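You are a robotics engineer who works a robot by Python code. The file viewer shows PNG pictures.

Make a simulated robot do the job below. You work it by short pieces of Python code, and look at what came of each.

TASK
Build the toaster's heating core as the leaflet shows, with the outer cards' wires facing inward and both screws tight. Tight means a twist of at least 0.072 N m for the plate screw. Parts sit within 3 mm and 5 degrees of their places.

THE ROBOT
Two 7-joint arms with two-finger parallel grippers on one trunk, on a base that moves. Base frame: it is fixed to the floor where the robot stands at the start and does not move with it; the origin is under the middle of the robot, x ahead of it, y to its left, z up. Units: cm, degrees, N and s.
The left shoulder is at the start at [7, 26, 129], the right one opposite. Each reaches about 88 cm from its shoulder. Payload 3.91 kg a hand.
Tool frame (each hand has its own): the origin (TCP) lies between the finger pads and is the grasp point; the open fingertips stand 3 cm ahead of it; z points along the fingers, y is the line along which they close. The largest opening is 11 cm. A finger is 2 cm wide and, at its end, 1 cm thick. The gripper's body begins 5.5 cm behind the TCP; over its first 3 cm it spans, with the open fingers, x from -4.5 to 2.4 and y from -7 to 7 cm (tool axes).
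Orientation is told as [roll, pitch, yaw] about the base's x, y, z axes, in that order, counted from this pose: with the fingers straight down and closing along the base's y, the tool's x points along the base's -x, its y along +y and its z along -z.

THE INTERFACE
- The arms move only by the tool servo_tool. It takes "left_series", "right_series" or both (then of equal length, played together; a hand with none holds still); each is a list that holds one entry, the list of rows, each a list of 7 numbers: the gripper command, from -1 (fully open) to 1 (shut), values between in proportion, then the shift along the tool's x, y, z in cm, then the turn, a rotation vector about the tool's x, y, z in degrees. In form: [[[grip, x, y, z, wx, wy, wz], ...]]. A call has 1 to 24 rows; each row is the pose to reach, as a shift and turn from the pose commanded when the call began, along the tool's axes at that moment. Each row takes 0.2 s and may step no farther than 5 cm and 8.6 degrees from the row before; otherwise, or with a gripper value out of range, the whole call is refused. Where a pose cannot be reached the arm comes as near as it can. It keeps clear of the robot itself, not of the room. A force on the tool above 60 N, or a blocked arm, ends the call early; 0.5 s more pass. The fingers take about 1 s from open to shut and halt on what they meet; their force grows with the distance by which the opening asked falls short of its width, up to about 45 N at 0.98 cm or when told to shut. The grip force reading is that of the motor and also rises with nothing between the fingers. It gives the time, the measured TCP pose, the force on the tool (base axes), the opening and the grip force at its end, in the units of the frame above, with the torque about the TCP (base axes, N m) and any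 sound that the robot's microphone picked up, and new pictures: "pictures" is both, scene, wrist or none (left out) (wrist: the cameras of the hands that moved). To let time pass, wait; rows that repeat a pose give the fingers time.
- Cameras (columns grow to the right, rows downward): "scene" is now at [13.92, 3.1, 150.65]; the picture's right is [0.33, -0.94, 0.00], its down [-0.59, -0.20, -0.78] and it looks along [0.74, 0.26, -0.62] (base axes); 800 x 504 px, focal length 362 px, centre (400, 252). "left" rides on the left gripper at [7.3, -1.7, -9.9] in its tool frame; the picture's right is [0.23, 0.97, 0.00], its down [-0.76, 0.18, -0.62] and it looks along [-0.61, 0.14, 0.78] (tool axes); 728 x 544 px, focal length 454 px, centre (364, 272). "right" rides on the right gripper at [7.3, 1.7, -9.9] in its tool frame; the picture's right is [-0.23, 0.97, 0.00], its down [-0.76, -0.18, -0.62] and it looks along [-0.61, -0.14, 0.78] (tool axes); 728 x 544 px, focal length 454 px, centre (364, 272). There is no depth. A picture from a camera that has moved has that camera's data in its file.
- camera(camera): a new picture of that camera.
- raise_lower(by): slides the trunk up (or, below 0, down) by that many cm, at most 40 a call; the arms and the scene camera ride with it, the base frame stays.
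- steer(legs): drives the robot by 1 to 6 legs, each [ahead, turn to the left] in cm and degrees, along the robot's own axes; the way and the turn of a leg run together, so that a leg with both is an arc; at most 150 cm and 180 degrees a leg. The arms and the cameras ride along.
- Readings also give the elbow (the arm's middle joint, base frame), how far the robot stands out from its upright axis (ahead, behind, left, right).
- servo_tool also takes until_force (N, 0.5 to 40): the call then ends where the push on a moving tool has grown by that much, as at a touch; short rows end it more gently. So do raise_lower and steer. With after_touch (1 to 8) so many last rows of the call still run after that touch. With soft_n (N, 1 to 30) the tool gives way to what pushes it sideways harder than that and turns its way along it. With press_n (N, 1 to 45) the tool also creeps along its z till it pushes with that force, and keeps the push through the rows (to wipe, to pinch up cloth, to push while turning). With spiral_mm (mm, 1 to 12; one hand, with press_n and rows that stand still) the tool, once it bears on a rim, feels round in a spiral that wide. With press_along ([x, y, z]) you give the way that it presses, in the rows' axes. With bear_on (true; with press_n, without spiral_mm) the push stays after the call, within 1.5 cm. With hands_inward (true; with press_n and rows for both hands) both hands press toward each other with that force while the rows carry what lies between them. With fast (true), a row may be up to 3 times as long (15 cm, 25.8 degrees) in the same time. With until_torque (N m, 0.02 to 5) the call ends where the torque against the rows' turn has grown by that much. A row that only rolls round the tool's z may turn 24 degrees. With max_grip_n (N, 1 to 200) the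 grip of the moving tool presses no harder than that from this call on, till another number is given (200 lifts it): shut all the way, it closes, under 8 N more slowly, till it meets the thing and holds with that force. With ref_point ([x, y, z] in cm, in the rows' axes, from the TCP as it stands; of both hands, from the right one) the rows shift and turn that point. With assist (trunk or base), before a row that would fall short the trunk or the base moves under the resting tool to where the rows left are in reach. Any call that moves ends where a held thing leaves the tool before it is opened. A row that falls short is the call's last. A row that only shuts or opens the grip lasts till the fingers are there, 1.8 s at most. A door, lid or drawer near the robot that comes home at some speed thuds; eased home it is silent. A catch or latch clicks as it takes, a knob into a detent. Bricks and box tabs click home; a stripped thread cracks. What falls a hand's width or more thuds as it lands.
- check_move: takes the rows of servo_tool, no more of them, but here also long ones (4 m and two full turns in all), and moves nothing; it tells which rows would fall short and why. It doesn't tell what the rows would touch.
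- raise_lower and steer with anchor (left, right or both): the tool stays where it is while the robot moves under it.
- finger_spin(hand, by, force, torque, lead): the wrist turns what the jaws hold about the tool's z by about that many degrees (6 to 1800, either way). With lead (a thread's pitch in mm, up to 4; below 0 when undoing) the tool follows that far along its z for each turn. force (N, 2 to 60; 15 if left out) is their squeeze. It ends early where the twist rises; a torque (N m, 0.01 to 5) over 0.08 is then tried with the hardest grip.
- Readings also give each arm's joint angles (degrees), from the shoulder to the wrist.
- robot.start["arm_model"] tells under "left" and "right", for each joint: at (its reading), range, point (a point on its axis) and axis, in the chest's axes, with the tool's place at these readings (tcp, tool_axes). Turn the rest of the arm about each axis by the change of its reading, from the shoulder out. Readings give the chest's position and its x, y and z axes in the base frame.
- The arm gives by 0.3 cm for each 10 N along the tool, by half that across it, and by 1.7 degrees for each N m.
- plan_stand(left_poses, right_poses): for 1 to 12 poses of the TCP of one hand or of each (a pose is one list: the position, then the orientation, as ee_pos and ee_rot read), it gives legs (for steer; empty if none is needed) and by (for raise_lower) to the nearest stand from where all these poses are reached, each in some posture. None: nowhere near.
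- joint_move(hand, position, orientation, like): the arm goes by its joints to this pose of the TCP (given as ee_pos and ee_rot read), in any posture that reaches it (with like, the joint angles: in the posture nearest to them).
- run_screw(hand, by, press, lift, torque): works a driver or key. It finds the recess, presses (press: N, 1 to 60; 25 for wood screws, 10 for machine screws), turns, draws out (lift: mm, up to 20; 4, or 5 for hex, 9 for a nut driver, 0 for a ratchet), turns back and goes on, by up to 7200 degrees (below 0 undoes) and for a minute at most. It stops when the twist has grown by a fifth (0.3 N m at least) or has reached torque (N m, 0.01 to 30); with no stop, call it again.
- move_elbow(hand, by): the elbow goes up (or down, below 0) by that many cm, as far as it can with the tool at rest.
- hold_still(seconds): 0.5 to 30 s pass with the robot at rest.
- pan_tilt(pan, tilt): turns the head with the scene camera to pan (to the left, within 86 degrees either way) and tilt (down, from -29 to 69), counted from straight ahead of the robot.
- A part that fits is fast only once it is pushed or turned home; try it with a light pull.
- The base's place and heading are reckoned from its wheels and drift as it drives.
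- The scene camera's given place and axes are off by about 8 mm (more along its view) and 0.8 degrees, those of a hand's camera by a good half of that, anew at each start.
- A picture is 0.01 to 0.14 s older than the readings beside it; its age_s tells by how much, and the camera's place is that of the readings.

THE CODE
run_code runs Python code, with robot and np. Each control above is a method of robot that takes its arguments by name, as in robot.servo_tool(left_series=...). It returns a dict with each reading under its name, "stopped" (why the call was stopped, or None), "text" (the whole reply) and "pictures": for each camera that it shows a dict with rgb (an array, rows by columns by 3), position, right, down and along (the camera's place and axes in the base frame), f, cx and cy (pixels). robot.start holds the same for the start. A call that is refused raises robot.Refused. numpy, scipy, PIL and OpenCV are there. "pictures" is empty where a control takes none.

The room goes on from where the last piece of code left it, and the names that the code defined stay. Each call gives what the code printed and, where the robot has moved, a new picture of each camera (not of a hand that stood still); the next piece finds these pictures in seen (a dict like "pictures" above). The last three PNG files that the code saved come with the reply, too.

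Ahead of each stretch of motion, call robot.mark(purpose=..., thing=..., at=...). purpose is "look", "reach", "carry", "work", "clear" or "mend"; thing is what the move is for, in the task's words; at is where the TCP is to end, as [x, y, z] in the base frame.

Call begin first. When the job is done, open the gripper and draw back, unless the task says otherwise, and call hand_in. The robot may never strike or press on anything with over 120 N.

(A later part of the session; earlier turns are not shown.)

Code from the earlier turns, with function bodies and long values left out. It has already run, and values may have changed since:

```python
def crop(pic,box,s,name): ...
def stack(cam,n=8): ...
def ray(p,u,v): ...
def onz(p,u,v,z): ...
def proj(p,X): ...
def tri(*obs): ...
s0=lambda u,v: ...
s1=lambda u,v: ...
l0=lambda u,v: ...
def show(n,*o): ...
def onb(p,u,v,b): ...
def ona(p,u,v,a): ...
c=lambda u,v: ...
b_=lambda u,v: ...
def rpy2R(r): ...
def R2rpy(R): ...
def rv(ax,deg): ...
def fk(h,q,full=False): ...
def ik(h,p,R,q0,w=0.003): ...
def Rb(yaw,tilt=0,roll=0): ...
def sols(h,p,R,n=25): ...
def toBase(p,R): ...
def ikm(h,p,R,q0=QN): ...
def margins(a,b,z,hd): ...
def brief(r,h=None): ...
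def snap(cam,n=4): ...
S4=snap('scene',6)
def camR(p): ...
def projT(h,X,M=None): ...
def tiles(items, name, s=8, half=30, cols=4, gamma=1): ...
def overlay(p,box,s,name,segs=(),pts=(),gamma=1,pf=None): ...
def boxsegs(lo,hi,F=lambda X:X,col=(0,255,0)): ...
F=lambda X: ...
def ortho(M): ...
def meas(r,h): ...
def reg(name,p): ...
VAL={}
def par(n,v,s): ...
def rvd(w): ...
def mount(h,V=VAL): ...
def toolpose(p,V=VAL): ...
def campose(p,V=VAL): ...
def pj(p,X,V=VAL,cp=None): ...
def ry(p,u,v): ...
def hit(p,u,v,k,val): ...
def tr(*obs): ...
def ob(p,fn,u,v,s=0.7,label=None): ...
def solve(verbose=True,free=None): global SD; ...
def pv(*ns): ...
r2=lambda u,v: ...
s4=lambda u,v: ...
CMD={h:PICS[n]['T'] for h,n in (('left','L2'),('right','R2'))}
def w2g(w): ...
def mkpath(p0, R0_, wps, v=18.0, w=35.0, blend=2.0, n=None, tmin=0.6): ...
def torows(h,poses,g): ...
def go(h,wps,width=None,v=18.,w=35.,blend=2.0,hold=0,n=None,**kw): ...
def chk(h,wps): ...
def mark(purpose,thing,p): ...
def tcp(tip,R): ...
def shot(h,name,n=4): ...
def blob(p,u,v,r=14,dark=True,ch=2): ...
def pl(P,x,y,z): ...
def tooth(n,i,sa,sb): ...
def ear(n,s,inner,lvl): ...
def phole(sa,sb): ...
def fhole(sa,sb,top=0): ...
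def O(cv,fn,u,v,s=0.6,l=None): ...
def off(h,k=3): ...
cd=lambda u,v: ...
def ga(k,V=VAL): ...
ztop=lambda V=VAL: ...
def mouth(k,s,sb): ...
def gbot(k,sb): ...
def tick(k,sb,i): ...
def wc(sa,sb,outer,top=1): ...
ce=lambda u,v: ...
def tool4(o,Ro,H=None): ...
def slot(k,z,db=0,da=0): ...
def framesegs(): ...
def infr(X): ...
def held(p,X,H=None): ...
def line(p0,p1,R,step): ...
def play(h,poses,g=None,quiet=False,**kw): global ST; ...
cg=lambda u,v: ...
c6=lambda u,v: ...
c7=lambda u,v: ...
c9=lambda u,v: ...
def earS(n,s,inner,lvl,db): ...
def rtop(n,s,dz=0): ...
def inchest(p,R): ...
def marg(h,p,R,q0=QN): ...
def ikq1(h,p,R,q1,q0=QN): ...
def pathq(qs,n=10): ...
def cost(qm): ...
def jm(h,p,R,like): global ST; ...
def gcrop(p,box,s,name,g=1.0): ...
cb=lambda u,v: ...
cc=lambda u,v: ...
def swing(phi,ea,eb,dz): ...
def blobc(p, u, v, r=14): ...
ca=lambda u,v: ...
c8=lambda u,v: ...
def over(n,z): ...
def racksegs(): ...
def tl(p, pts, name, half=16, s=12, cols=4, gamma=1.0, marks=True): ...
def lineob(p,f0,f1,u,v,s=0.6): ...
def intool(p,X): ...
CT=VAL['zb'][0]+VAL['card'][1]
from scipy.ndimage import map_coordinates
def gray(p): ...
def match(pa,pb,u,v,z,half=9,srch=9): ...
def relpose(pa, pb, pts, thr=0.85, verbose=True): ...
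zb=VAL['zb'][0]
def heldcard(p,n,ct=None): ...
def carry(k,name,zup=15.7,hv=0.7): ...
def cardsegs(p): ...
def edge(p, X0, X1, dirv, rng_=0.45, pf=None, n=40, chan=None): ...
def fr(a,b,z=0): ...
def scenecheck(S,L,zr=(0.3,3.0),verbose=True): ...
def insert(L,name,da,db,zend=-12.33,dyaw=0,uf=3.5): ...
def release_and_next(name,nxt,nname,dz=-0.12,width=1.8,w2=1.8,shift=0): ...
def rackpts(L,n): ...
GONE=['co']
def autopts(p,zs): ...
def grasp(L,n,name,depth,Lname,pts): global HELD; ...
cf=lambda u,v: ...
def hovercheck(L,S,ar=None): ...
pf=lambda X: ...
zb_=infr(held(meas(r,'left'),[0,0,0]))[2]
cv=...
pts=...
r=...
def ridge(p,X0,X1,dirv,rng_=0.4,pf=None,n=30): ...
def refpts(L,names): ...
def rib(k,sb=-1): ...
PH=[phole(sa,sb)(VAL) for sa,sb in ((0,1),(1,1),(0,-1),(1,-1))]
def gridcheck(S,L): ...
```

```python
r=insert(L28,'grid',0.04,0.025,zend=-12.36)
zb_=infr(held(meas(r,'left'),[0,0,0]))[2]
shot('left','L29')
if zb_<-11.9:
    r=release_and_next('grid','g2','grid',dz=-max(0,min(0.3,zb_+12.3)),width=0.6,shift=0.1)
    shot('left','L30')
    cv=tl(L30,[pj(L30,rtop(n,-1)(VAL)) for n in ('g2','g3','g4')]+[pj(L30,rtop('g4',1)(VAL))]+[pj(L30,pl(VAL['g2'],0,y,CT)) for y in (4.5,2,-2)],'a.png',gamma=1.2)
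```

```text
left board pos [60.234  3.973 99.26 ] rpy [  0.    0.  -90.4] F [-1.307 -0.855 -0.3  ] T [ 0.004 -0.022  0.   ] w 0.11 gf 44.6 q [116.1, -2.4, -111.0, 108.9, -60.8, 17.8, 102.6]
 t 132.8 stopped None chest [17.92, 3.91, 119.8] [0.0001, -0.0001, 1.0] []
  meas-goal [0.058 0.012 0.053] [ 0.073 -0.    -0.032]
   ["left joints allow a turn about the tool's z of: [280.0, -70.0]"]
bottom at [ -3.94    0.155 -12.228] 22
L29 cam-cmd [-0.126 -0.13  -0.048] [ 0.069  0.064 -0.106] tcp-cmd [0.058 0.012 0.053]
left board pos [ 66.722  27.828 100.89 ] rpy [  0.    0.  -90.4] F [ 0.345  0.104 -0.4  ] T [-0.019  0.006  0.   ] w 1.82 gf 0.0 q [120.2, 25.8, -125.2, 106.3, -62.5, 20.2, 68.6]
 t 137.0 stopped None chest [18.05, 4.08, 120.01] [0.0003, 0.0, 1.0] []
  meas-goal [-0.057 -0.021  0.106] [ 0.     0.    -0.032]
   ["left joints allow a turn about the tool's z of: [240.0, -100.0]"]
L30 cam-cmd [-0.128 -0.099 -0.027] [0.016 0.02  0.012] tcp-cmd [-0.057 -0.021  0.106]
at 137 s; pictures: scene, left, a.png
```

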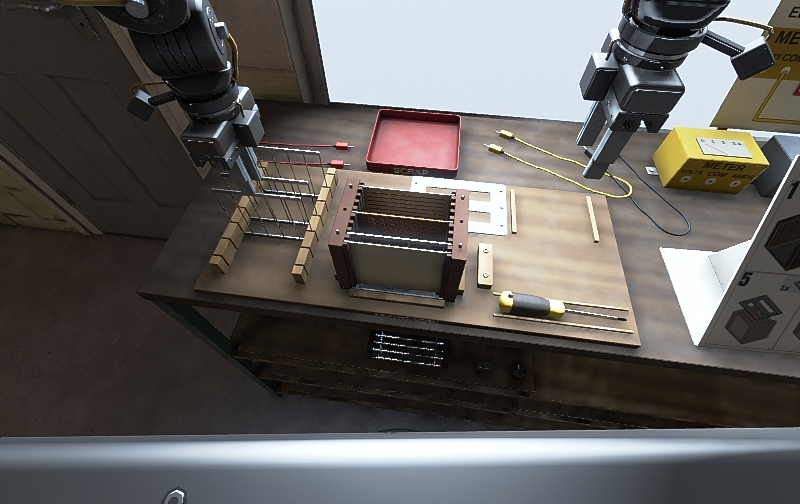

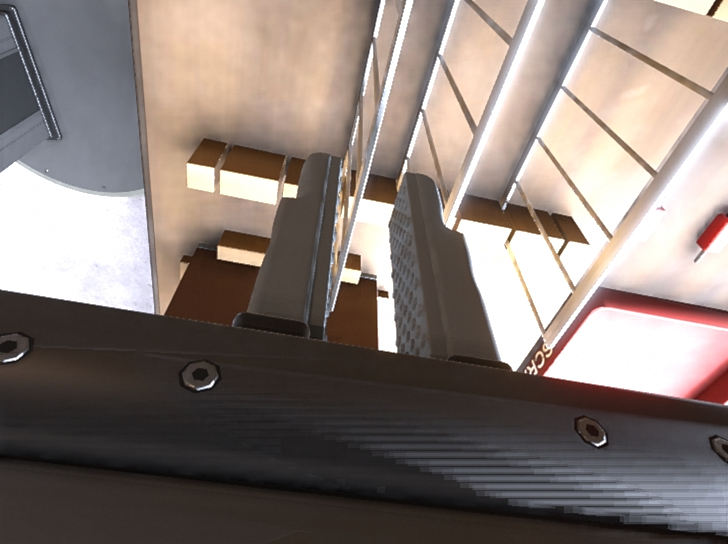

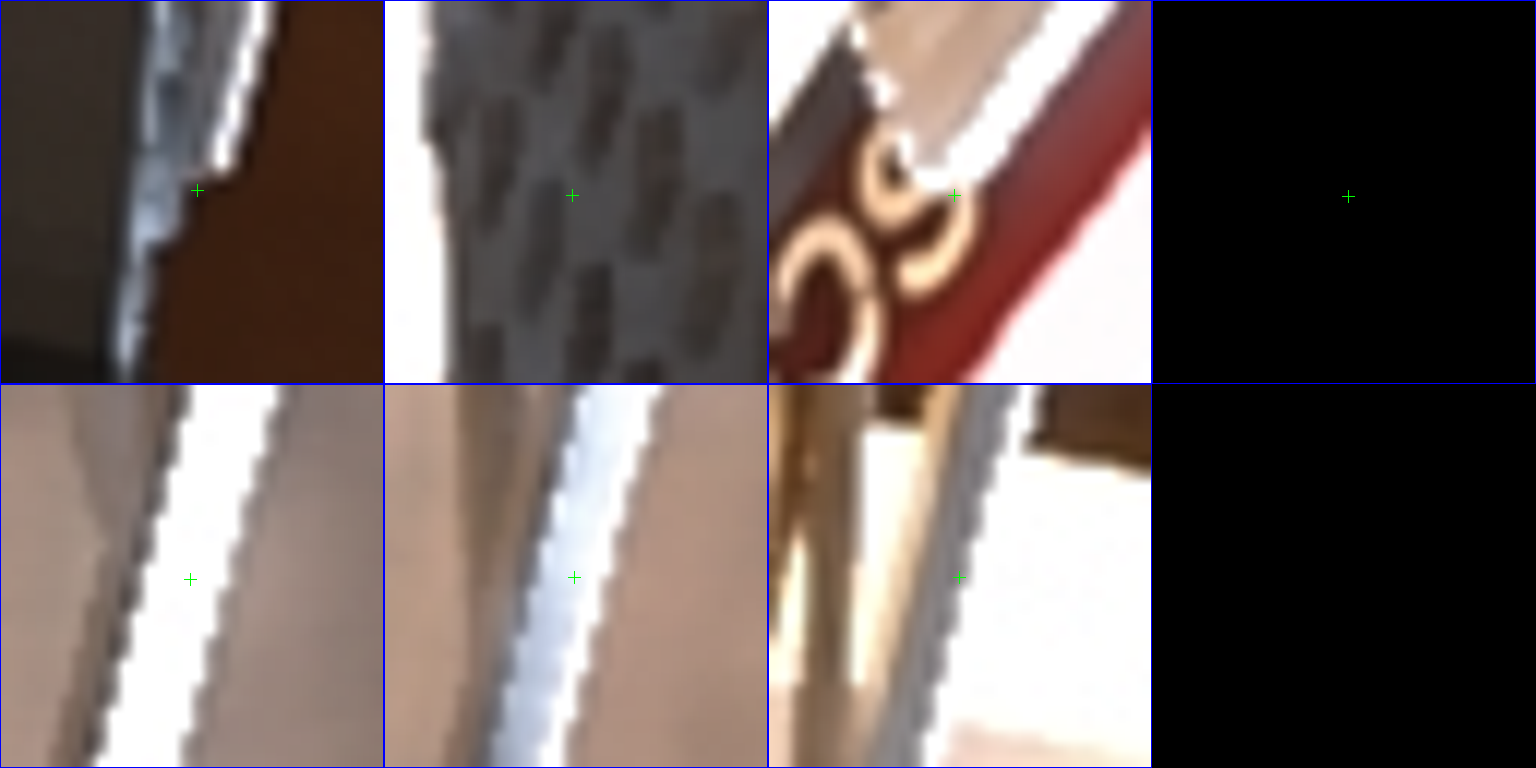

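```python
O(cv,rtop('g2',-1),200,179,.7);O(cv,rtop('g4',-1),955,195,1.2)
for x,y in ((188,579),(570,577),(951,577)):
    _,u,v=cv(x,y);lineob(L30,rtop('g2',1),rtop('g2',-1),u,v)
pts=[(188,162,87.5),(187,187,87.5),(222,170,87.5),(220,193,87.5),(279,203,87.5),(217,246,zb+1.5),(360,270,zb+1.5),(440,56,zb+.3),(423,109,zb+.3),(591,28,zb+.3),(563,87,zb+.3),(537,137,zb+.3),(507,246,87.5),(588,243,zb),(603,290,86),(700,254,83.1)]
r=grasp(L30,'g2','grid',0.75,'L31',pts)
FO=np.array([0.02,-0.11,-0.07])
if r['left_width']>0.05:
    r=carry(-1,'grid');GONE.append('g2')
    shot('left','L32');shot('scene','S14',8)
    def ribc(k): return rib(k)
    relpose(L16,L32,refpts(L16,[rib(-4),rib(-3),fhole(-1,-1,0.5)(VAL),wc(-1,-1,0)(VAL),wc(-1,-1,1)(VAL),phole(-1,1)(VAL)]+PH))
    print('tool-cmd',toolpose(L32)[0]-CMD['left'][0])
    for s in (1,-1): print(infr(held(L32,[s*VAL['card'][0],0,0])))
    gridcheck(S14,L32)
    overlay(L32,(160,0,640,300),2.5,'a.png',framesegs()+cardsegs(L32),pf=lambda X:pj(L32,X))
```

```text
eL30 [ 0.008 -0.021  0.014 -0.004  0.003  0.003] +- [0.03 0.04 0.04 0.06 0.06 0.06]
g2 [66.747 27.958 -0.271] +- [0.03 0.03 0.14]
correction [ 0.052  0.189 -2.734]
left board pos [66.697 27.784 98.27 ] rpy [  0.    0.  -90.4] F [-0.178  0.786 -0.2  ] T [-0.023  0.028 -0.05 ] w 0.09 gf 45.0 q [117.0, 25.8, -125.6, 106.2, -61.4, 17.1, 68.7]
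 t 139.0 stopped None chest [18.04, 4.09, 120.01] [0.0001, 0.0, 1.0] []
  meas-goal [-0.134 -0.065  0.219] [ 0.     0.    -0.032]
   ["left joints allow a turn about the tool's z of: [240.0, -100.0]"]
L31 cam-cmd [-0.301  0.042  0.221] [-0.023  0.058 -0.015] tcp-cmd [-0.134 -0.065  0.219]
14 matches [np.float64(1.0), np.float64(1.0), np.float64(0.99), np.float64(1.0), np.float64(0.99), np.float64(0.99), np.float64(0.99), np.float64(0.99), np.float64(0.99), np.float64(0.99), np.float64(0.98), np.float64(1.0), np.float64(0.93), np.float64(0.94)] res [-0.1  0.   0.1  0.2 -0.   0.   0.1  0.3  0.2 -0.2  0.2 -0.4  0.2 -0.3 -0.2 -0.1 -0.2 -0.  -0.2  0.  -0.   0.2 -0.4 -0.2 18.6  2.3  0.   0.1] 
 e [ 0.033 -0.011 -0.088 -0.02  -0.021  0.077] +- [0.015 0.015 0.019]
held [ 0.14   0.    14.468] [0.133 0.1   2.329]
left board pos [ 62.76    3.891 112.5  ] rpy [  0.    0.  -90.4] F [ 0.197  0.986 -1.1  ] T [0.012 0.007 0.02 ] w 0.09 gf 45.0 q [129.1, -0.8, -105.4, 98.7, -67.6, 36.2, 92.9]
 t 143.1 stopped None chest [17.91, 3.98, 119.86] [0.0002, -0.0001, 1.0] []
  meas-goal [ 0.01  -0.057  0.118] [ 0.031 -0.    -0.032]
   ["left joints allow a turn about the tool's z of: [280.0, -80.0]"]
L32 cam-cmd [ 0.008 -0.204  0.121] [ 0.012 -0.021 -0.015] tcp-cmd [ 0.01  -0.057  0.118]
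8 matches [np.float64(0.97), np.float64(0.97), np.float64(0.95), np.float64(0.98), np.float64(0.98), np.float64(0.98), np.float64(0.96), np.float64(0.97)] res [-0.1 -0.  -0.  -0.   8.1  2.8 -0.2 -0.1 -0.1 -0.2  0.1 -0.1 -0.1  0.  -0.1  0. ] 
 e [-0.024 -0.048 -0.02   0.008  0.049  0.054] +- [0.03  0.03  0.043]
tool-cmd [-0.015 -0.178  0.099]
[-1.443 -7.603  0.865]
[-1.451  7.481  0.873]
walls 0.145 0.008 low [[0.141, 84.0], [-0.046, 63.0]] high [[0.157, 68.0], [0.167, 49.0], [0.075, 13.0], [0.061, 16.0], [-0.008, 16.0], [-0.014, 51.0]]
extra b: low -0.029 high -0.004
at 143 s; pictures: scene, left, a.png
```

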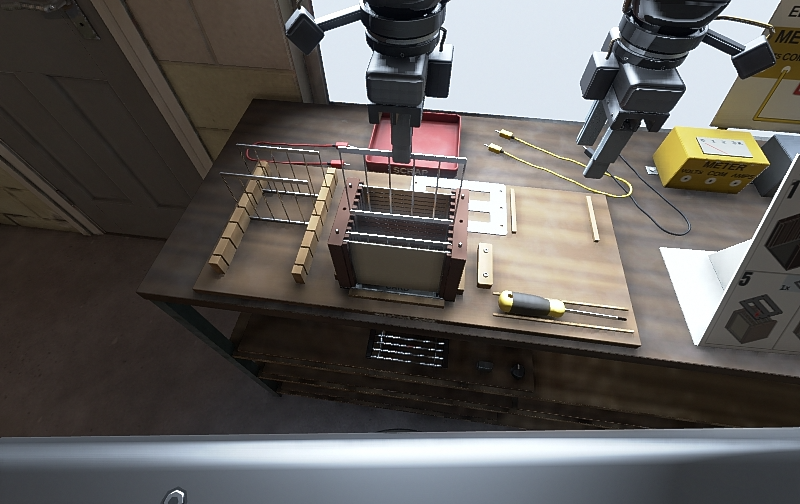

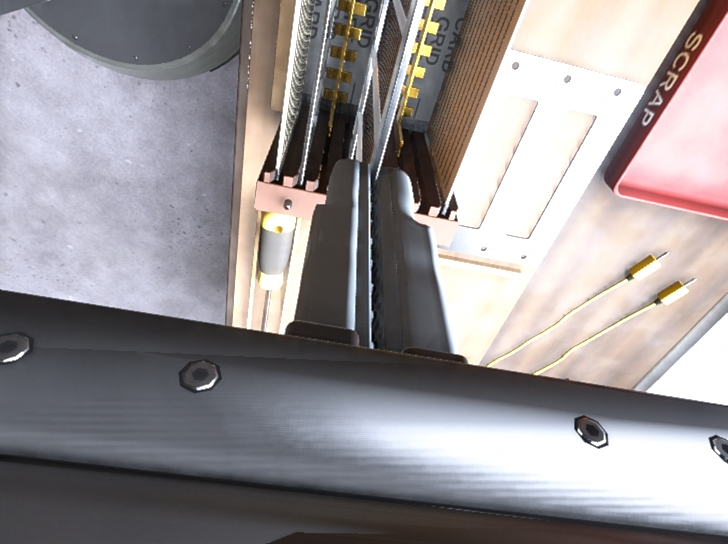

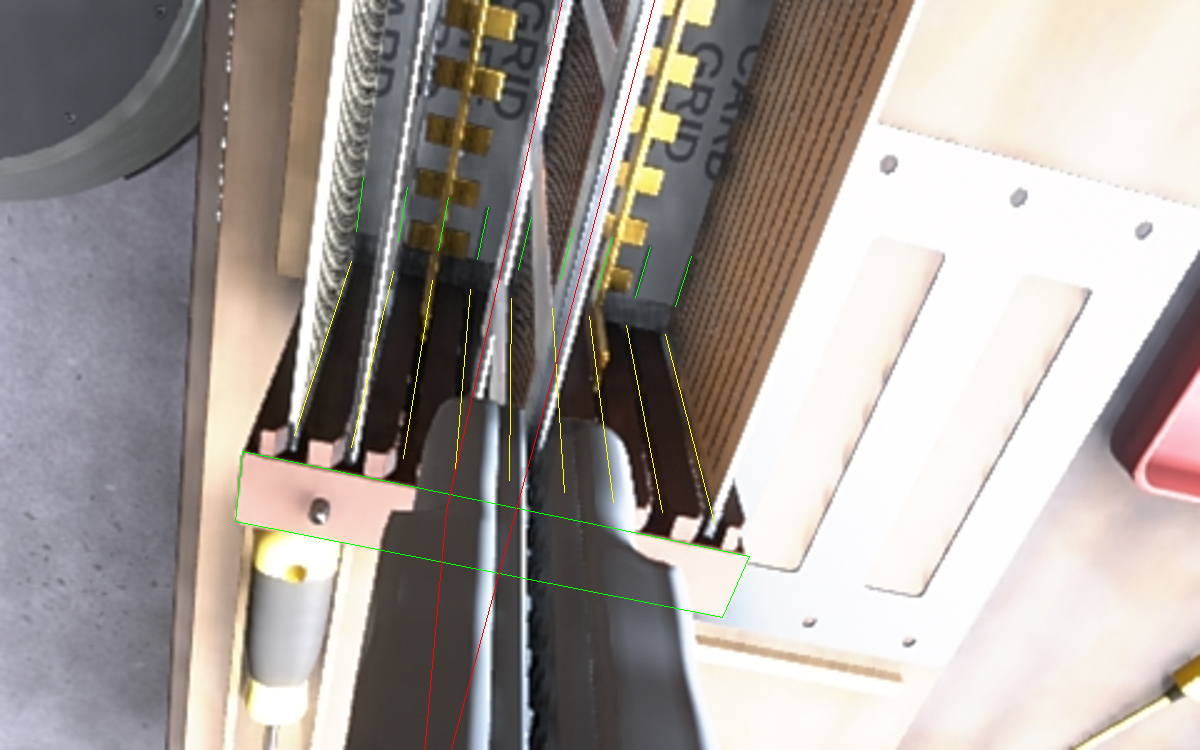

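```python
r=insert(L32,'grid',0.0,0.065,zend=-12.33)
zb_=infr(held(meas(r,'left'),[0,0,0]))[2]
shot('left','L33')
if zb_<-11.9:
    r=release_and_next('grid','g3','grid',dz=-max(0,min(0.2,zb_+12.25)),width=0.6,shift=-0.1)
    shot('left','L34')
    cv=tl(L34,[pj(L34,rtop(n,-1)(VAL)) for n in ('g3',)]+[pj(L34,pl(VAL['g3'],0,y,CT)) for y in (4.5,2,-2)],'a.png',gamma=1.2)
```

```text
left board pos [62.747  3.916 99.23 ] rpy [  0.    0.  -90.4] F [-1.469 -0.701 -0.6  ] T [ 0.019 -0.006 -0.03 ] w 0.09 gf 44.9 q [115.3, -3.0, -112.4, 103.1, -61.3, 19.5, 97.6]
 t 150.0 stopped None chest [17.93, 3.97, 119.97] [0.0002, 0.0, 1.0] []
  meas-goal [-0.003 -0.097  0.047] [ 0.031 -0.    -0.032]
   ["left joints allow a turn about the tool's z of: [270.0, -80.0]"]
bottom at [ -1.426   0.086 -12.382] 23
L33 cam-cmd [-0.036 -0.154  0.169] [-0.003  0.091 -0.089] tcp-cmd [-0.003 -0.097  0.047]
left board pos [ 70.412  27.892 100.84 ] rpy [  0.   -0.1 -90.4] F [-0.624 -0.332 -0.2  ] T [-0.025 -0.013 -0.03 ] w 1.84 gf 0.2 q [119.0, 22.1, -127.2, 96.8, -61.7, 23.6, 63.4]
 t 154.1 stopped None chest [17.96, 3.98, 119.98] [0.0004, 0.0, 1.0] []
  meas-goal [0.072 0.037 0.056] [-0.1    0.001 -0.032]
   ["left joints allow a turn about the tool's z of: [240.0, -110.0]"]
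L34 cam-cmd [-0.062 -0.053 -0.08 ] [ 0.036  0.044 -0.012] tcp-cmd [0.072 0.037 0.056]
at 154 s; pictures: scene, left, a.png
```

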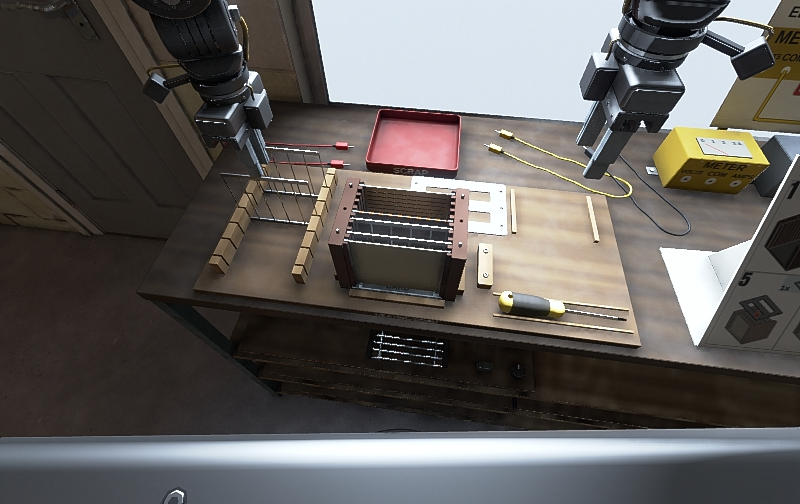

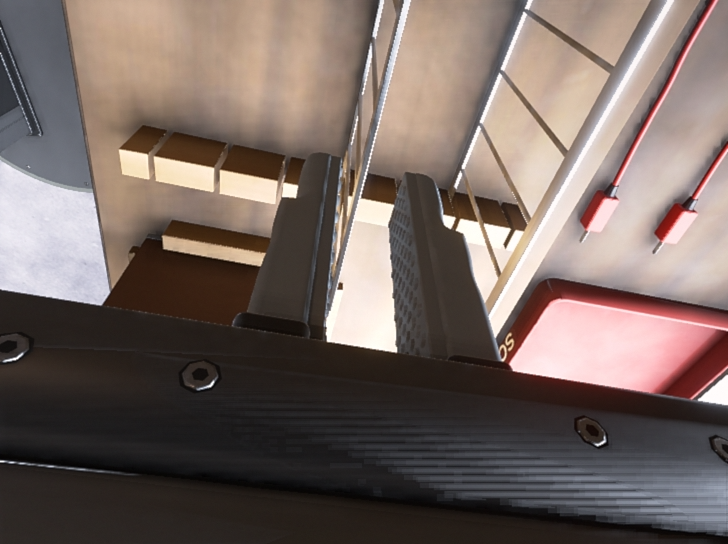

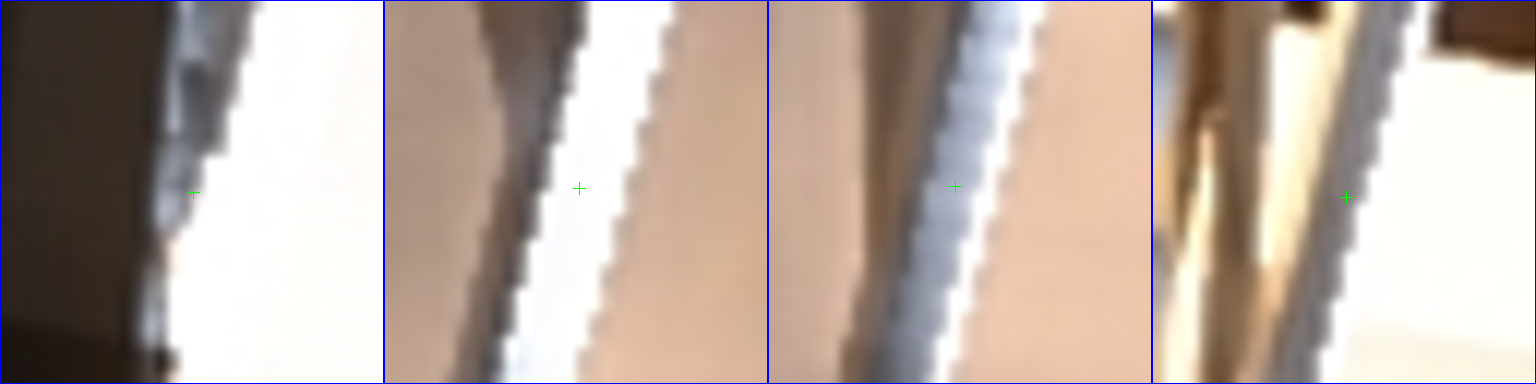

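```python
O(cv,rtop('g3',-1),205,174,1.2)
for x,y in ((585,188),(962,186),(1352,197)):
    _,u,v=cv(x,y);lineob(L34,rtop('g3',1),rtop('g3',-1),u,v)
pts=[(120,149,87.5),(122,174,87.5),(155,157,87.5),(153,180,87.5),(215,191,87.5),(279,203,87.5),(162,236,zb+1.5),(172,221,zb),(527,10,zb+.3),(502,70,zb+.3),(480,122,zb+.3),(506,245,87.5),(550,281,86),(585,236,83.1),(658,248,83.1),(612,187,83.3),(692,200,83.3)]
r=grasp(L34,'g3','grid',0.8,'L35',pts)
FO=np.array([0.0,-0.14,0.0])
if r['left_width']>0.05:
    r=carry(1,'grid');GONE.append('g3')
    shot('left','L36');shot('scene','S15',8)
    relpose(L16,L36,refpts(L16,[rib(-4),rib(-3),rib(-2),fhole(-1,-1,0.5)(VAL),wc(-1,-1,0)(VAL),wc(-1,-1,1)(VAL),phole(-1,1)(VAL)]+PH))
    print('tool-cmd',toolpose(L36)[0]-CMD['left'][0])
    for s in (1,-1): print(infr(held(L36,[s*VAL['card'][0],0,0])))
    gridcheck(S15,L36)
    overlay(L36,(160,0,640,300),2.5,'a.png',framesegs()+cardsegs(L36),pf=lambda X:pj(L36,X))
```

```text
eL34 [-0.017 -0.028  0.026 -0.006  0.001 -0.003] +- [0.03 0.05 0.05 0.06 0.06 0.06]
g3 [70.311 27.961 -0.254] +- [0.03 0.03 0.16]
correction [-0.017  0.142 -2.744]
left board pos [70.316 27.922 98.18 ] rpy [  0.1   0.  -90.4] F [ 0.273 -0.816 -0.1  ] T [ 0.003  0.01  -0.01 ] w 0.12 gf 45.2 q [114.9, 22.9, -124.8, 96.4, -63.1, 20.0, 62.8]
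 t 156.2 stopped None chest [17.91, 3.91, 119.88] [0.0002, 0.0001, 1.0] []
  meas-goal [-0.007  0.066  0.139] [-0.001 -0.1   -0.032]
   ["left joints allow a turn about the tool's z of: [240.0, -110.0]"]
L35 cam-cmd [0.002 0.121 0.163] [-0.016 -0.058  0.034] tcp-cmd [-0.007  0.066  0.139]
16 matches [np.float64(1.0), np.float64(1.0), np.float64(0.99), np.float64(0.98), np.float64(0.99), np.float64(0.99), np.float64(1.0), np.float64(0.98), np.float64(0.99), np.float64(0.99), np.float64(0.99), np.float64(0.96), np.float64(0.98), np.float64(0.96), np.float64(0.99), np.float64(0.99)] res [-0.1 -0.  -0.   0.1 -0.   0.1  0.2  0.2  0.1  0.1  0.1 -0.3  0.2 -0.  -0.2 -0.3 -0.1 -0.4  0.  -0.6  0.1 -0.   0.   2.5  0.1 -0.2 -0.1  0.  -0.2  0.3 -0.1
  0.6] 
 e [-0.005 -0.116 -0.139 -0.013 -0.009  0.015] +- [0.015 0.014 0.015]
held [ 0.133  0.    14.338] [ 0.129 -0.009  2.199]
left board pos [ 65.672   3.942 112.02 ] rpy [  0.    0.  -90.4] F [-0.162  0.154 -0.3  ] T [0.002 0.041 0.01 ] w 0.12 gf 45.2 q [127.8, -2.6, -108.2, 91.9, -68.4, 37.1, 87.1]
 t 160.2 stopped None chest [17.8, 4.01, 119.92] [0.0003, -0.0003, 1.0] []
  meas-goal [ 0.096 -0.022 -0.163] [ 0.021 -0.    -0.032]
   ["left joints allow a turn about the tool's z of: [260.0, -90.0]"]
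L36 cam-cmd [-0.209 -0.135 -0.146] [0.104 0.095 0.025] tcp-cmd [ 0.096 -0.022 -0.163]
9 matches [np.float64(0.97), np.float64(0.98), np.float64(0.97), np.float64(0.91), np.float64(0.99), np.float64(0.97), np.float64(0.99), np.float64(0.91), np.float64(0.95)] res [-0.2  0.  -0.1  0.   0.2 -0.1 -5.1 -0.4  0.2  0.5 -0.   0.2 -0.1  0.2  0.4 -0.4  0.3  0. ] 
 e [-0.034  0.028  0.098 -0.009 -0.07  -0.03 ] +- [0.033 0.03  0.041]
tool-cmd [-0.091 -0.05  -0.056]
[ 1.313 -7.439  0.637]
[1.322 7.644 0.651]
walls 0.13 -0.006 low [[-0.003, 76.0], [-0.06, 65.0]] high [[0.023, 60.0], [0.043, 50.0], [-0.032, 114.0], [-0.065, 120.0], [-0.12, 123.0], [-0.101, 66.0]]
extra b: low -0.094 high -0.104
at 160 s; pictures: scene, left, a.png
```

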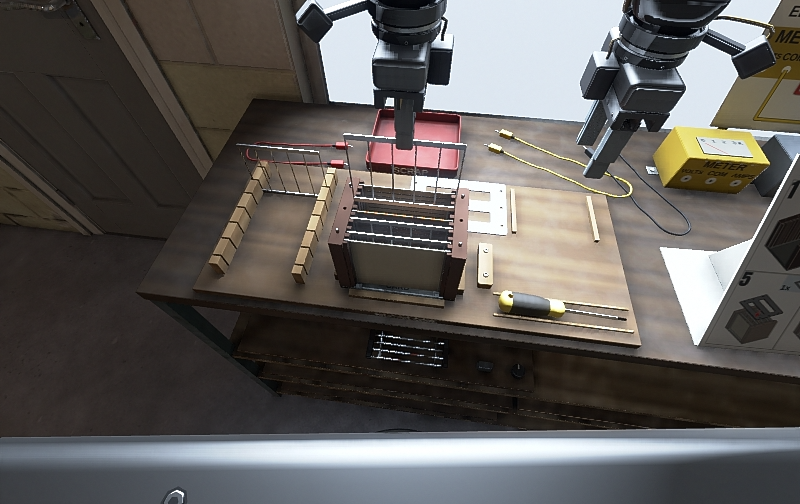

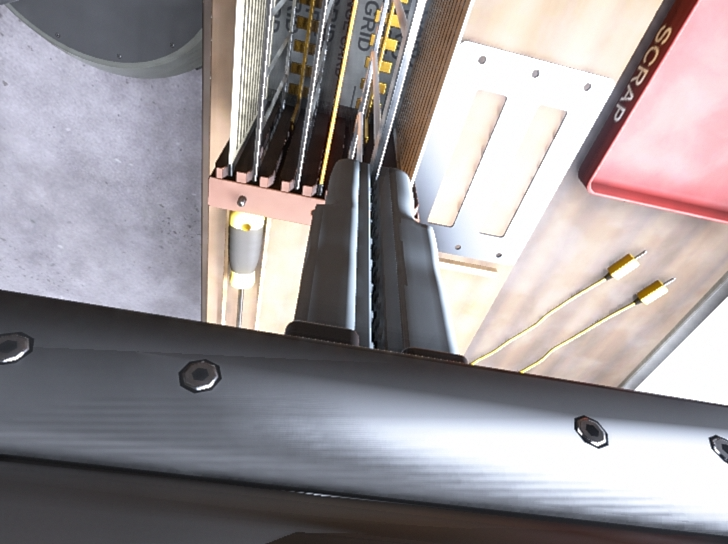

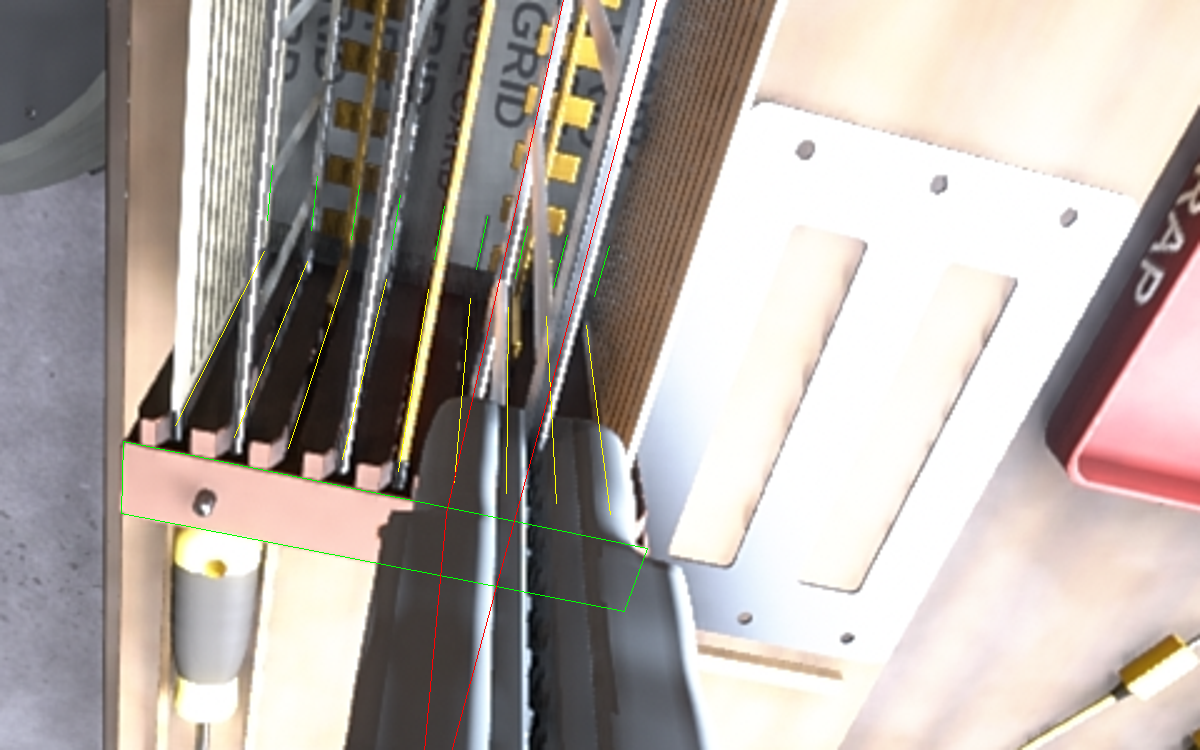

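```python
r=insert(L36,'grid',0.12,-0.035,zend=-12.36)
zb_=infr(held(meas(r,'left'),[0,0,0]))[2]
shot('left','L37')
if zb_<-11.9:
    r=release_and_next('grid','g4','grid',dz=-max(0,min(0.2,zb_+12.25)),width=0.6,shift=0.1)
    shot('left','L38')
    cv=tl(L38,[pj(L38,rtop(n,-1)(VAL)) for n in ('g4',)]+[pj(L38,pl(VAL['g4'],0,y,CT)) for y in (4.5,2,-2)],'a.png',gamma=1.2)
```

```text
left board pos [65.645  3.887 99.11 ] rpy [  0.    0.  -90.4] F [-0.654 -0.428 -0.9  ] T [-0.026  0.018  0.   ] w 0.12 gf 44.8 q [114.9, -4.1, -114.2, 96.1, -61.5, 22.1, 92.0]
 t 166.9 stopped None chest [17.95, 3.96, 119.86] [0.0002, -0.0003, 1.0] []
  meas-goal [-0.051 -0.041 -0.069] [ 0.021 -0.    -0.032]
   ["left joints allow a turn about the tool's z of: [230.0, -80.0]"]
bottom at [  1.472   0.069 -12.373] 22
L37 cam-cmd [-0.005 -0.082 -0.068] [0.091 0.002 0.01 ] tcp-cmd [-0.051 -0.041 -0.069]
left board pos [ 77.353  27.851 101.02 ] rpy [  0.1   0.  -90.4] F [-0.603  0.08  -0.2  ] T [-0.003 -0.01   0.02 ] w 1.85 gf 0.1 q [114.0, 14.3, -127.5, 74.3, -65.8, 30.5, 50.5]
 t 171.5 stopped None chest [17.92, 4.0, 119.83] [-0.0001, 0.0001, 1.0] []
  meas-goal [-0.194  0.023  0.236] [-0.001 -0.1   -0.032]
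   ["left joints allow a turn about the tool's z of: [230.0, -130.0]"]
L38 cam-cmd [-0.259  0.037 -0.056] [ 0.039 -0.098  0.017] tcp-cmd [-0.194  0.023  0.236]
at 171 s; pictures: scene, left, a.png
```

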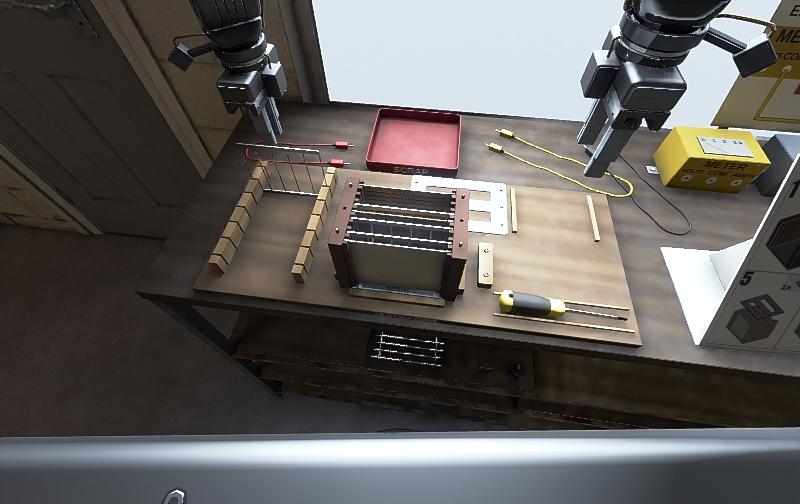

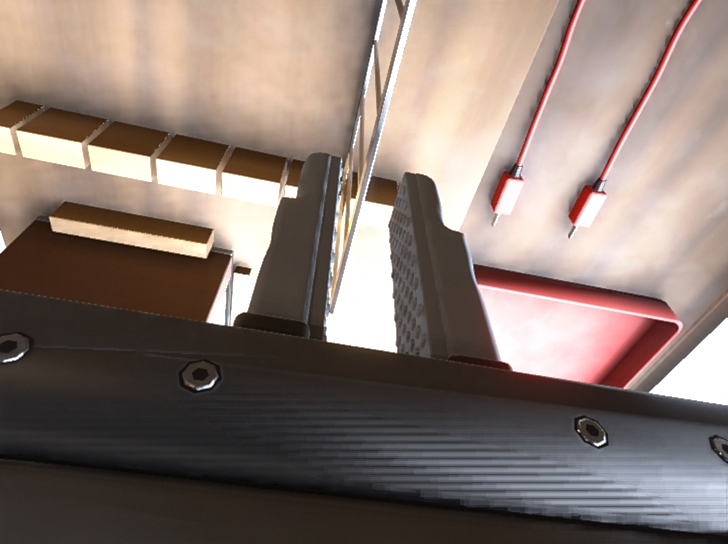

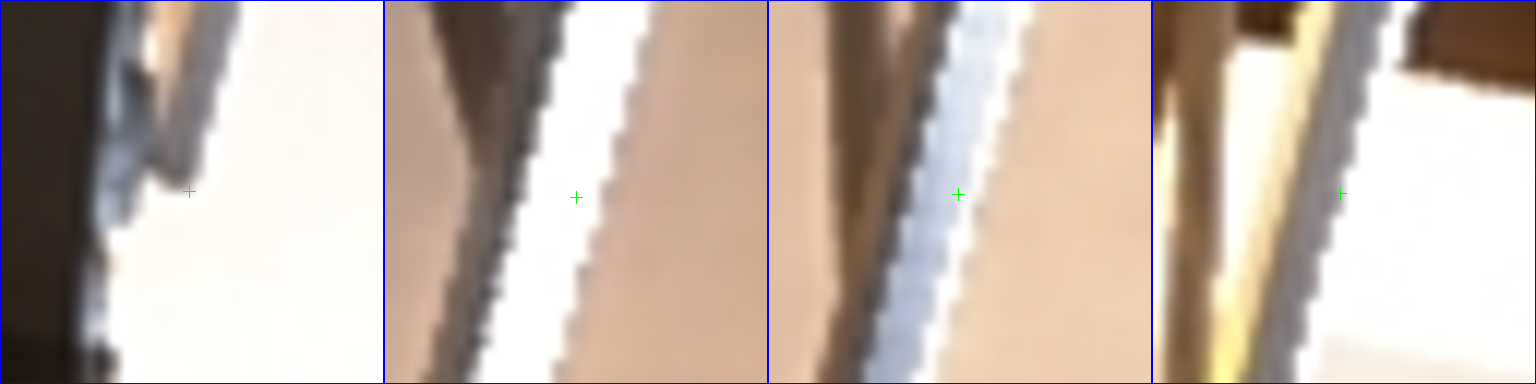

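```python
O(cv,rtop('g4',-1),177,193,.7)
for x,y in ((562,197),(944,194),(1330,193)):
    _,u,v=cv(x,y);lineob(L38,rtop('g4',1),rtop('g4',-1),u,v)
pts=[(20,155,87.5),(85,168,87.5),(88,144,87.5),(154,157,87.5),(153,180,87.5),(219,192,87.5),(279,203,87.5),(50,217,zb+1.5),(208,256,zb+1.5),(214,230,zb),(250,271,zb+.5),(495,221,83.1),(572,233,83.1),(518,167,83.3),(601,182,83.3),(681,322,86)]
r=grasp(L38,'g4','grid',0.8,'L39',pts)
FO=np.array([-0.06,-0.1,-0.02])
if r['left_width']>0.05:
    r=carry(3,'grid');GONE.append('g4')
    shot('left','L40');shot('scene','S16',8)
    relpose(L20,L40,refpts(L20,[rib(-4),rib(-3),rib(-2),rib(-1),rib(0),rib(1),fhole(0,-1)(VAL),wc(-1,-1,0)(VAL),wc(-1,-1,1)(VAL),phole(-1,1)(VAL)]+PH[:2]+PH[3:]))
    print('tool-cmd',toolpose(L40)[0]-CMD['left'][0])
    for s in (1,-1): print(infr(held(L40,[s*VAL['card'][0],0,0])))
    gridcheck(S16,L40)
    overlay(L40,(140,0,620,300),2.5,'a.png',framesegs()+cardsegs(L40),pf=lambda X:pj(L40,X))
```

```text
eL38 [ 0.033  0.009 -0.005  0.002 -0.003  0.004] +- [0.03 0.05 0.05 0.06 0.06 0.06]
g4 [77.513 27.927 -0.271] +- [0.02 0.02 0.14]
correction [ 0.16   0.06  -2.815]
left board pos [77.631 27.871 97.91 ] rpy [  0.    0.  -90.4] F [-0.266  0.499  0.8  ] T [ 0.038 -0.012  0.   ] w 0.11 gf 45.3 q [110.9, 14.2, -127.5, 73.6, -64.2, 28.2, 50.7]
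 t 173.4 stopped None chest [17.95, 4.0, 119.83] [0.0002, 0.0, 1.0] []
  meas-goal [-0.076  0.043 -0.06 ] [ 0.     0.    -0.032]
   ["left joints allow a turn about the tool's z of: [230.0, -130.0]"]
L39 cam-cmd [-0.008 -0.101 -0.074] [ 0.038 -0.021 -0.116] tcp-cmd [-0.076  0.043 -0.06 ]
14 matches [np.float64(0.99), np.float64(0.99), np.float64(0.99), np.float64(0.99), np.float64(0.95), np.float64(0.99), np.float64(0.99), np.float64(1.0), np.float64(0.95), np.float64(0.96), np.float64(0.99), np.float64(1.0), np.float64(1.0), np.float64(0.97)] res [ 0.   0.1 -0.2 -0.1 -0.2 -0.  -0.2 -0.  -0.   0.2  0.4  0.   0.1 -0.4  0.1 -0.1  0.1 -0.  -0.2 -0.1 -0.1  0.  -0.   0.1 -0.   0.1  0.4  0.1] 
 e [-0.05  -0.018  0.114  0.011 -0.064  0.029] +- [0.025 0.015 0.019]
held [ 0.138  0.    14.302] [ 0.144 -0.105  2.163]
left board pos [ 68.231   3.933 112.13 ] rpy [  0.    0.  -90.4] F [ 0.691  0.207 -0.8  ] T [ 0.01  -0.003  0.   ] w 0.11 gf 45.2 q [127.1, -4.9, -110.9, 84.5, -69.3, 39.1, 81.3]
 t 177.2 stopped None chest [18.06, 4.02, 119.85] [0.0003, 0.0003, 1.0] []
  meas-goal [ 0.002  0.044 -0.036] [-0.03   0.    -0.032]
   ["left joints allow a turn about the tool's z of: [210.0, -90.0]"]
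L40 cam-cmd [-0.104  0.016 -0.058] [ 0.048  0.042 -0.005] tcp-cmd [ 0.002  0.044 -0.036]
13 matches [np.float64(0.97), np.float64(0.89), np.float64(0.99), np.float64(0.93), np.float64(0.97), np.float64(0.88), np.float64(1.0), np.float64(0.95), np.float64(0.93), np.float64(1.0), np.float64(0.98), np.float64(0.98), np.float64(0.95)] res [-0.  -0.1 -0.1 -0.2  0.3  0.1 -0.3 -0.   0.5  0.1 -0.1  0.1  0.1  0.   0.3  0.2 -0.1  0.1 -0.2 -0.3  0.1 -0.2 -0.1 -0.1 -0.1  0.1] 
 e [ 0.073 -0.119 -0.018  0.003  0.028  0.047] +- [0.024 0.025 0.029]
tool-cmd [ 0.022 -0.089 -0.065]
[ 4.07  -7.527  0.654]
[4.062 7.556 0.657]
walls 0.115 -0.019 low [[0.135, 85.0], [-0.094, 66.0]] high [[0.112, 79.0], [0.035, 54.0], [0.049, 116.0], [-0.016, 94.0], [-0.1, 73.0], [-0.118, 34.0]]
extra b: low -0.028 high -0.054
at 177 s; pictures: scene, left, a.png
```

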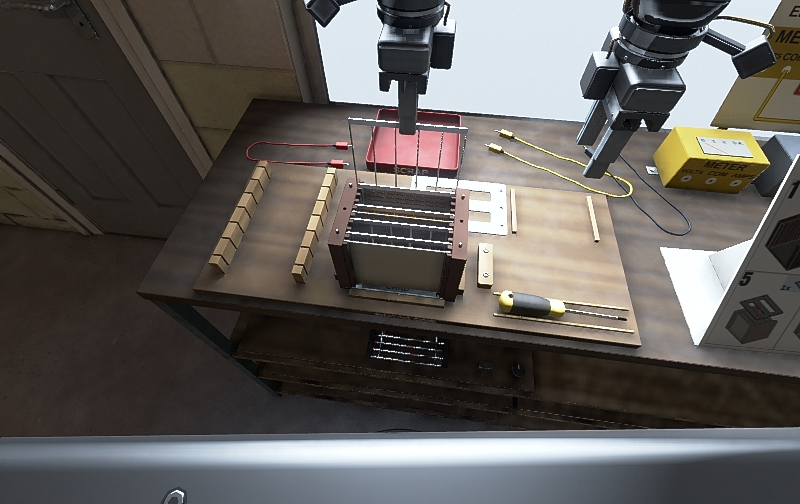

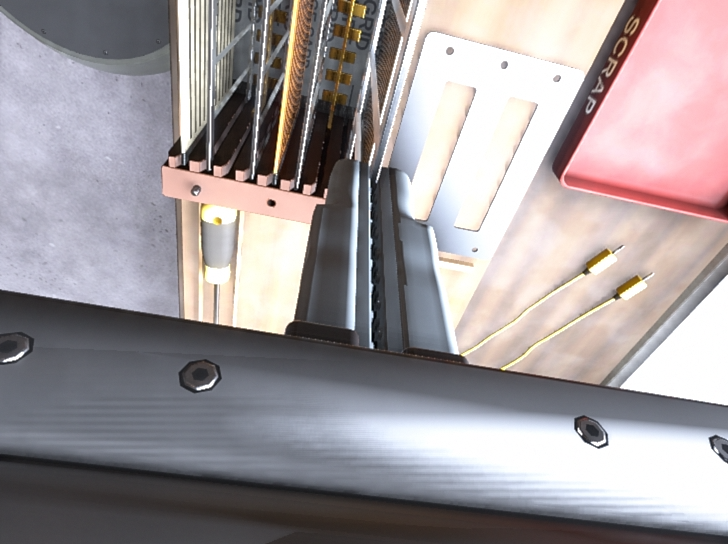

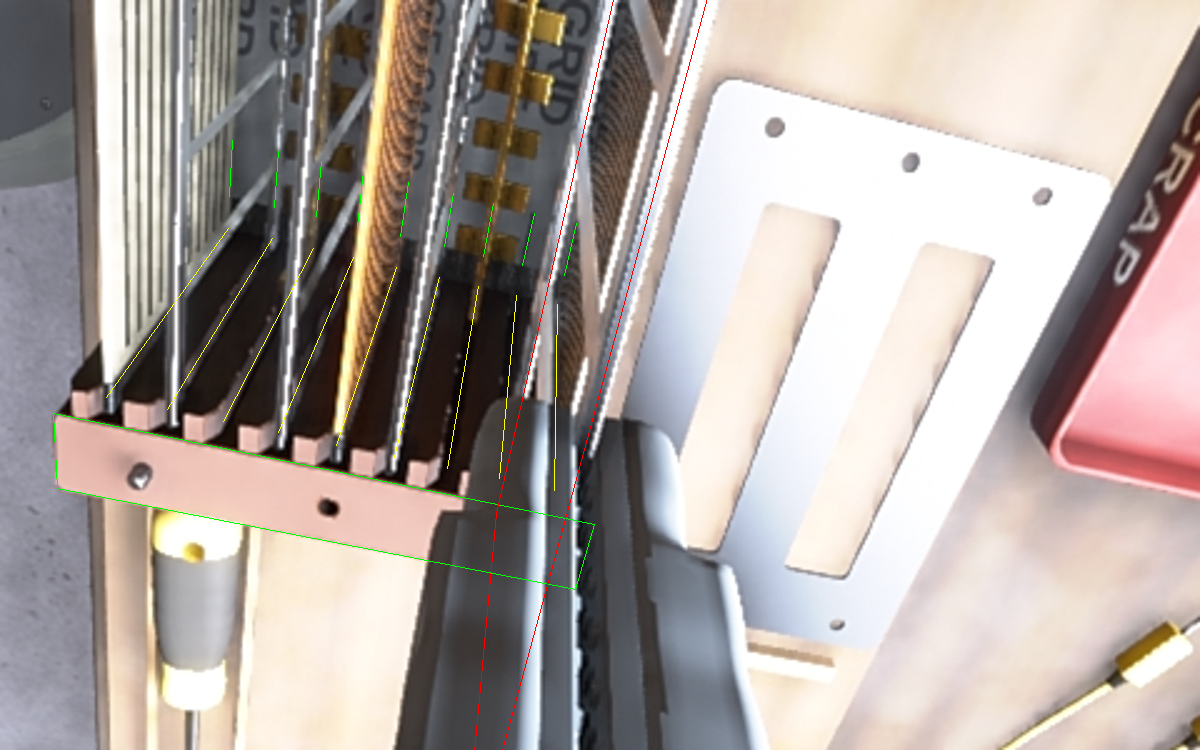

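```python
r=insert(L40,'grid',-0.11,0.0,zend=-12.36)
zb_=infr(held(meas(r,'left'),[0,0,0]))[2]
shot('left','L41')
if zb_<-11.9:
    p,R=CMD['left'];p=p+[-0.1,0,-max(0,min(0.2,zb_+12.25))]
    pk=np.array([64,33,114.]);Rk=Rb(-90,-12)
    mark('clear','grid',pk)
    play('left',[(p,R)]*3,g=w2g(0.6),quiet=True)
    path=mkpath(p,R,[(p+[0,0,6],R),(pk,Rk)],v=16,blend=2.5)
    r=play('left',path,g=[w2g(0.6)]*4+[-1.0]*(len(path)-4))
    shot('left','L42');shot('scene','S17',8);shot('right','R11',8)
    crop(S17,(320,165,510,320),7,'a.png');crop(R11,(340,100,520,220),8,'b.png');gcrop(L42,(200,120,540,350),4,'c.png',1.2)
```

```text
left board pos [68.107  3.731 99.19 ] rpy [  0.    0.  -90.4] F [ 0.632  0.016 -1.4  ] T [-0.029  0.009  0.01 ] w 0.11 gf 44.9 q [113.4, -5.2, -114.7, 89.5, -63.2, 23.5, 86.8]
 t 183.9 stopped None chest [17.96, 3.96, 119.97] [0.0003, 0.0, 1.0] []
  meas-goal [-0.012 -0.159  0.039] [-0.03   0.    -0.032]
   ["left joints allow a turn about the tool's z of: [270.0, -90.0]"]
bottom at [  3.935  -0.067 -12.257] 22
L41 cam-cmd [ 0.033 -0.041  0.013] [ 0.014  0.025 -0.027] tcp-cmd [-0.012 -0.159  0.039]
left board pos [ 64.168  32.917 114.22 ] rpy [ -0.3 -12.  -90. ] F [-0.162  0.154 -0.5  ] T [-0.018 -0.026 -0.02 ] w 10.99 gf 0.0 q [133.1, 39.2, -119.1, 103.0, -72.0, 38.9, 55.8]
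 t 188.3 stopped None chest [18.0, 4.02, 119.84] [0.0, 0.0001, 1.0] []
  meas-goal [ 0.168 -0.083  0.22 ] [ 0.     0.293 -0.062]
   ["left joints allow a turn about the tool's z of: [230.0, -110.0]"]
L42 cam-cmd [0.038 0.002 0.079] [0.106 0.283 0.133] tcp-cmd [ 0.168 -0.083  0.22 ]
R11 cam-cmd [ 0.304 -0.185  0.009] [-0.09  -0.001 -0.02 ] tcp-cmd [ 0.231 -0.156  0.05 ]
at 188 s; pictures: scene, left, a.png, b.png, c.png
```

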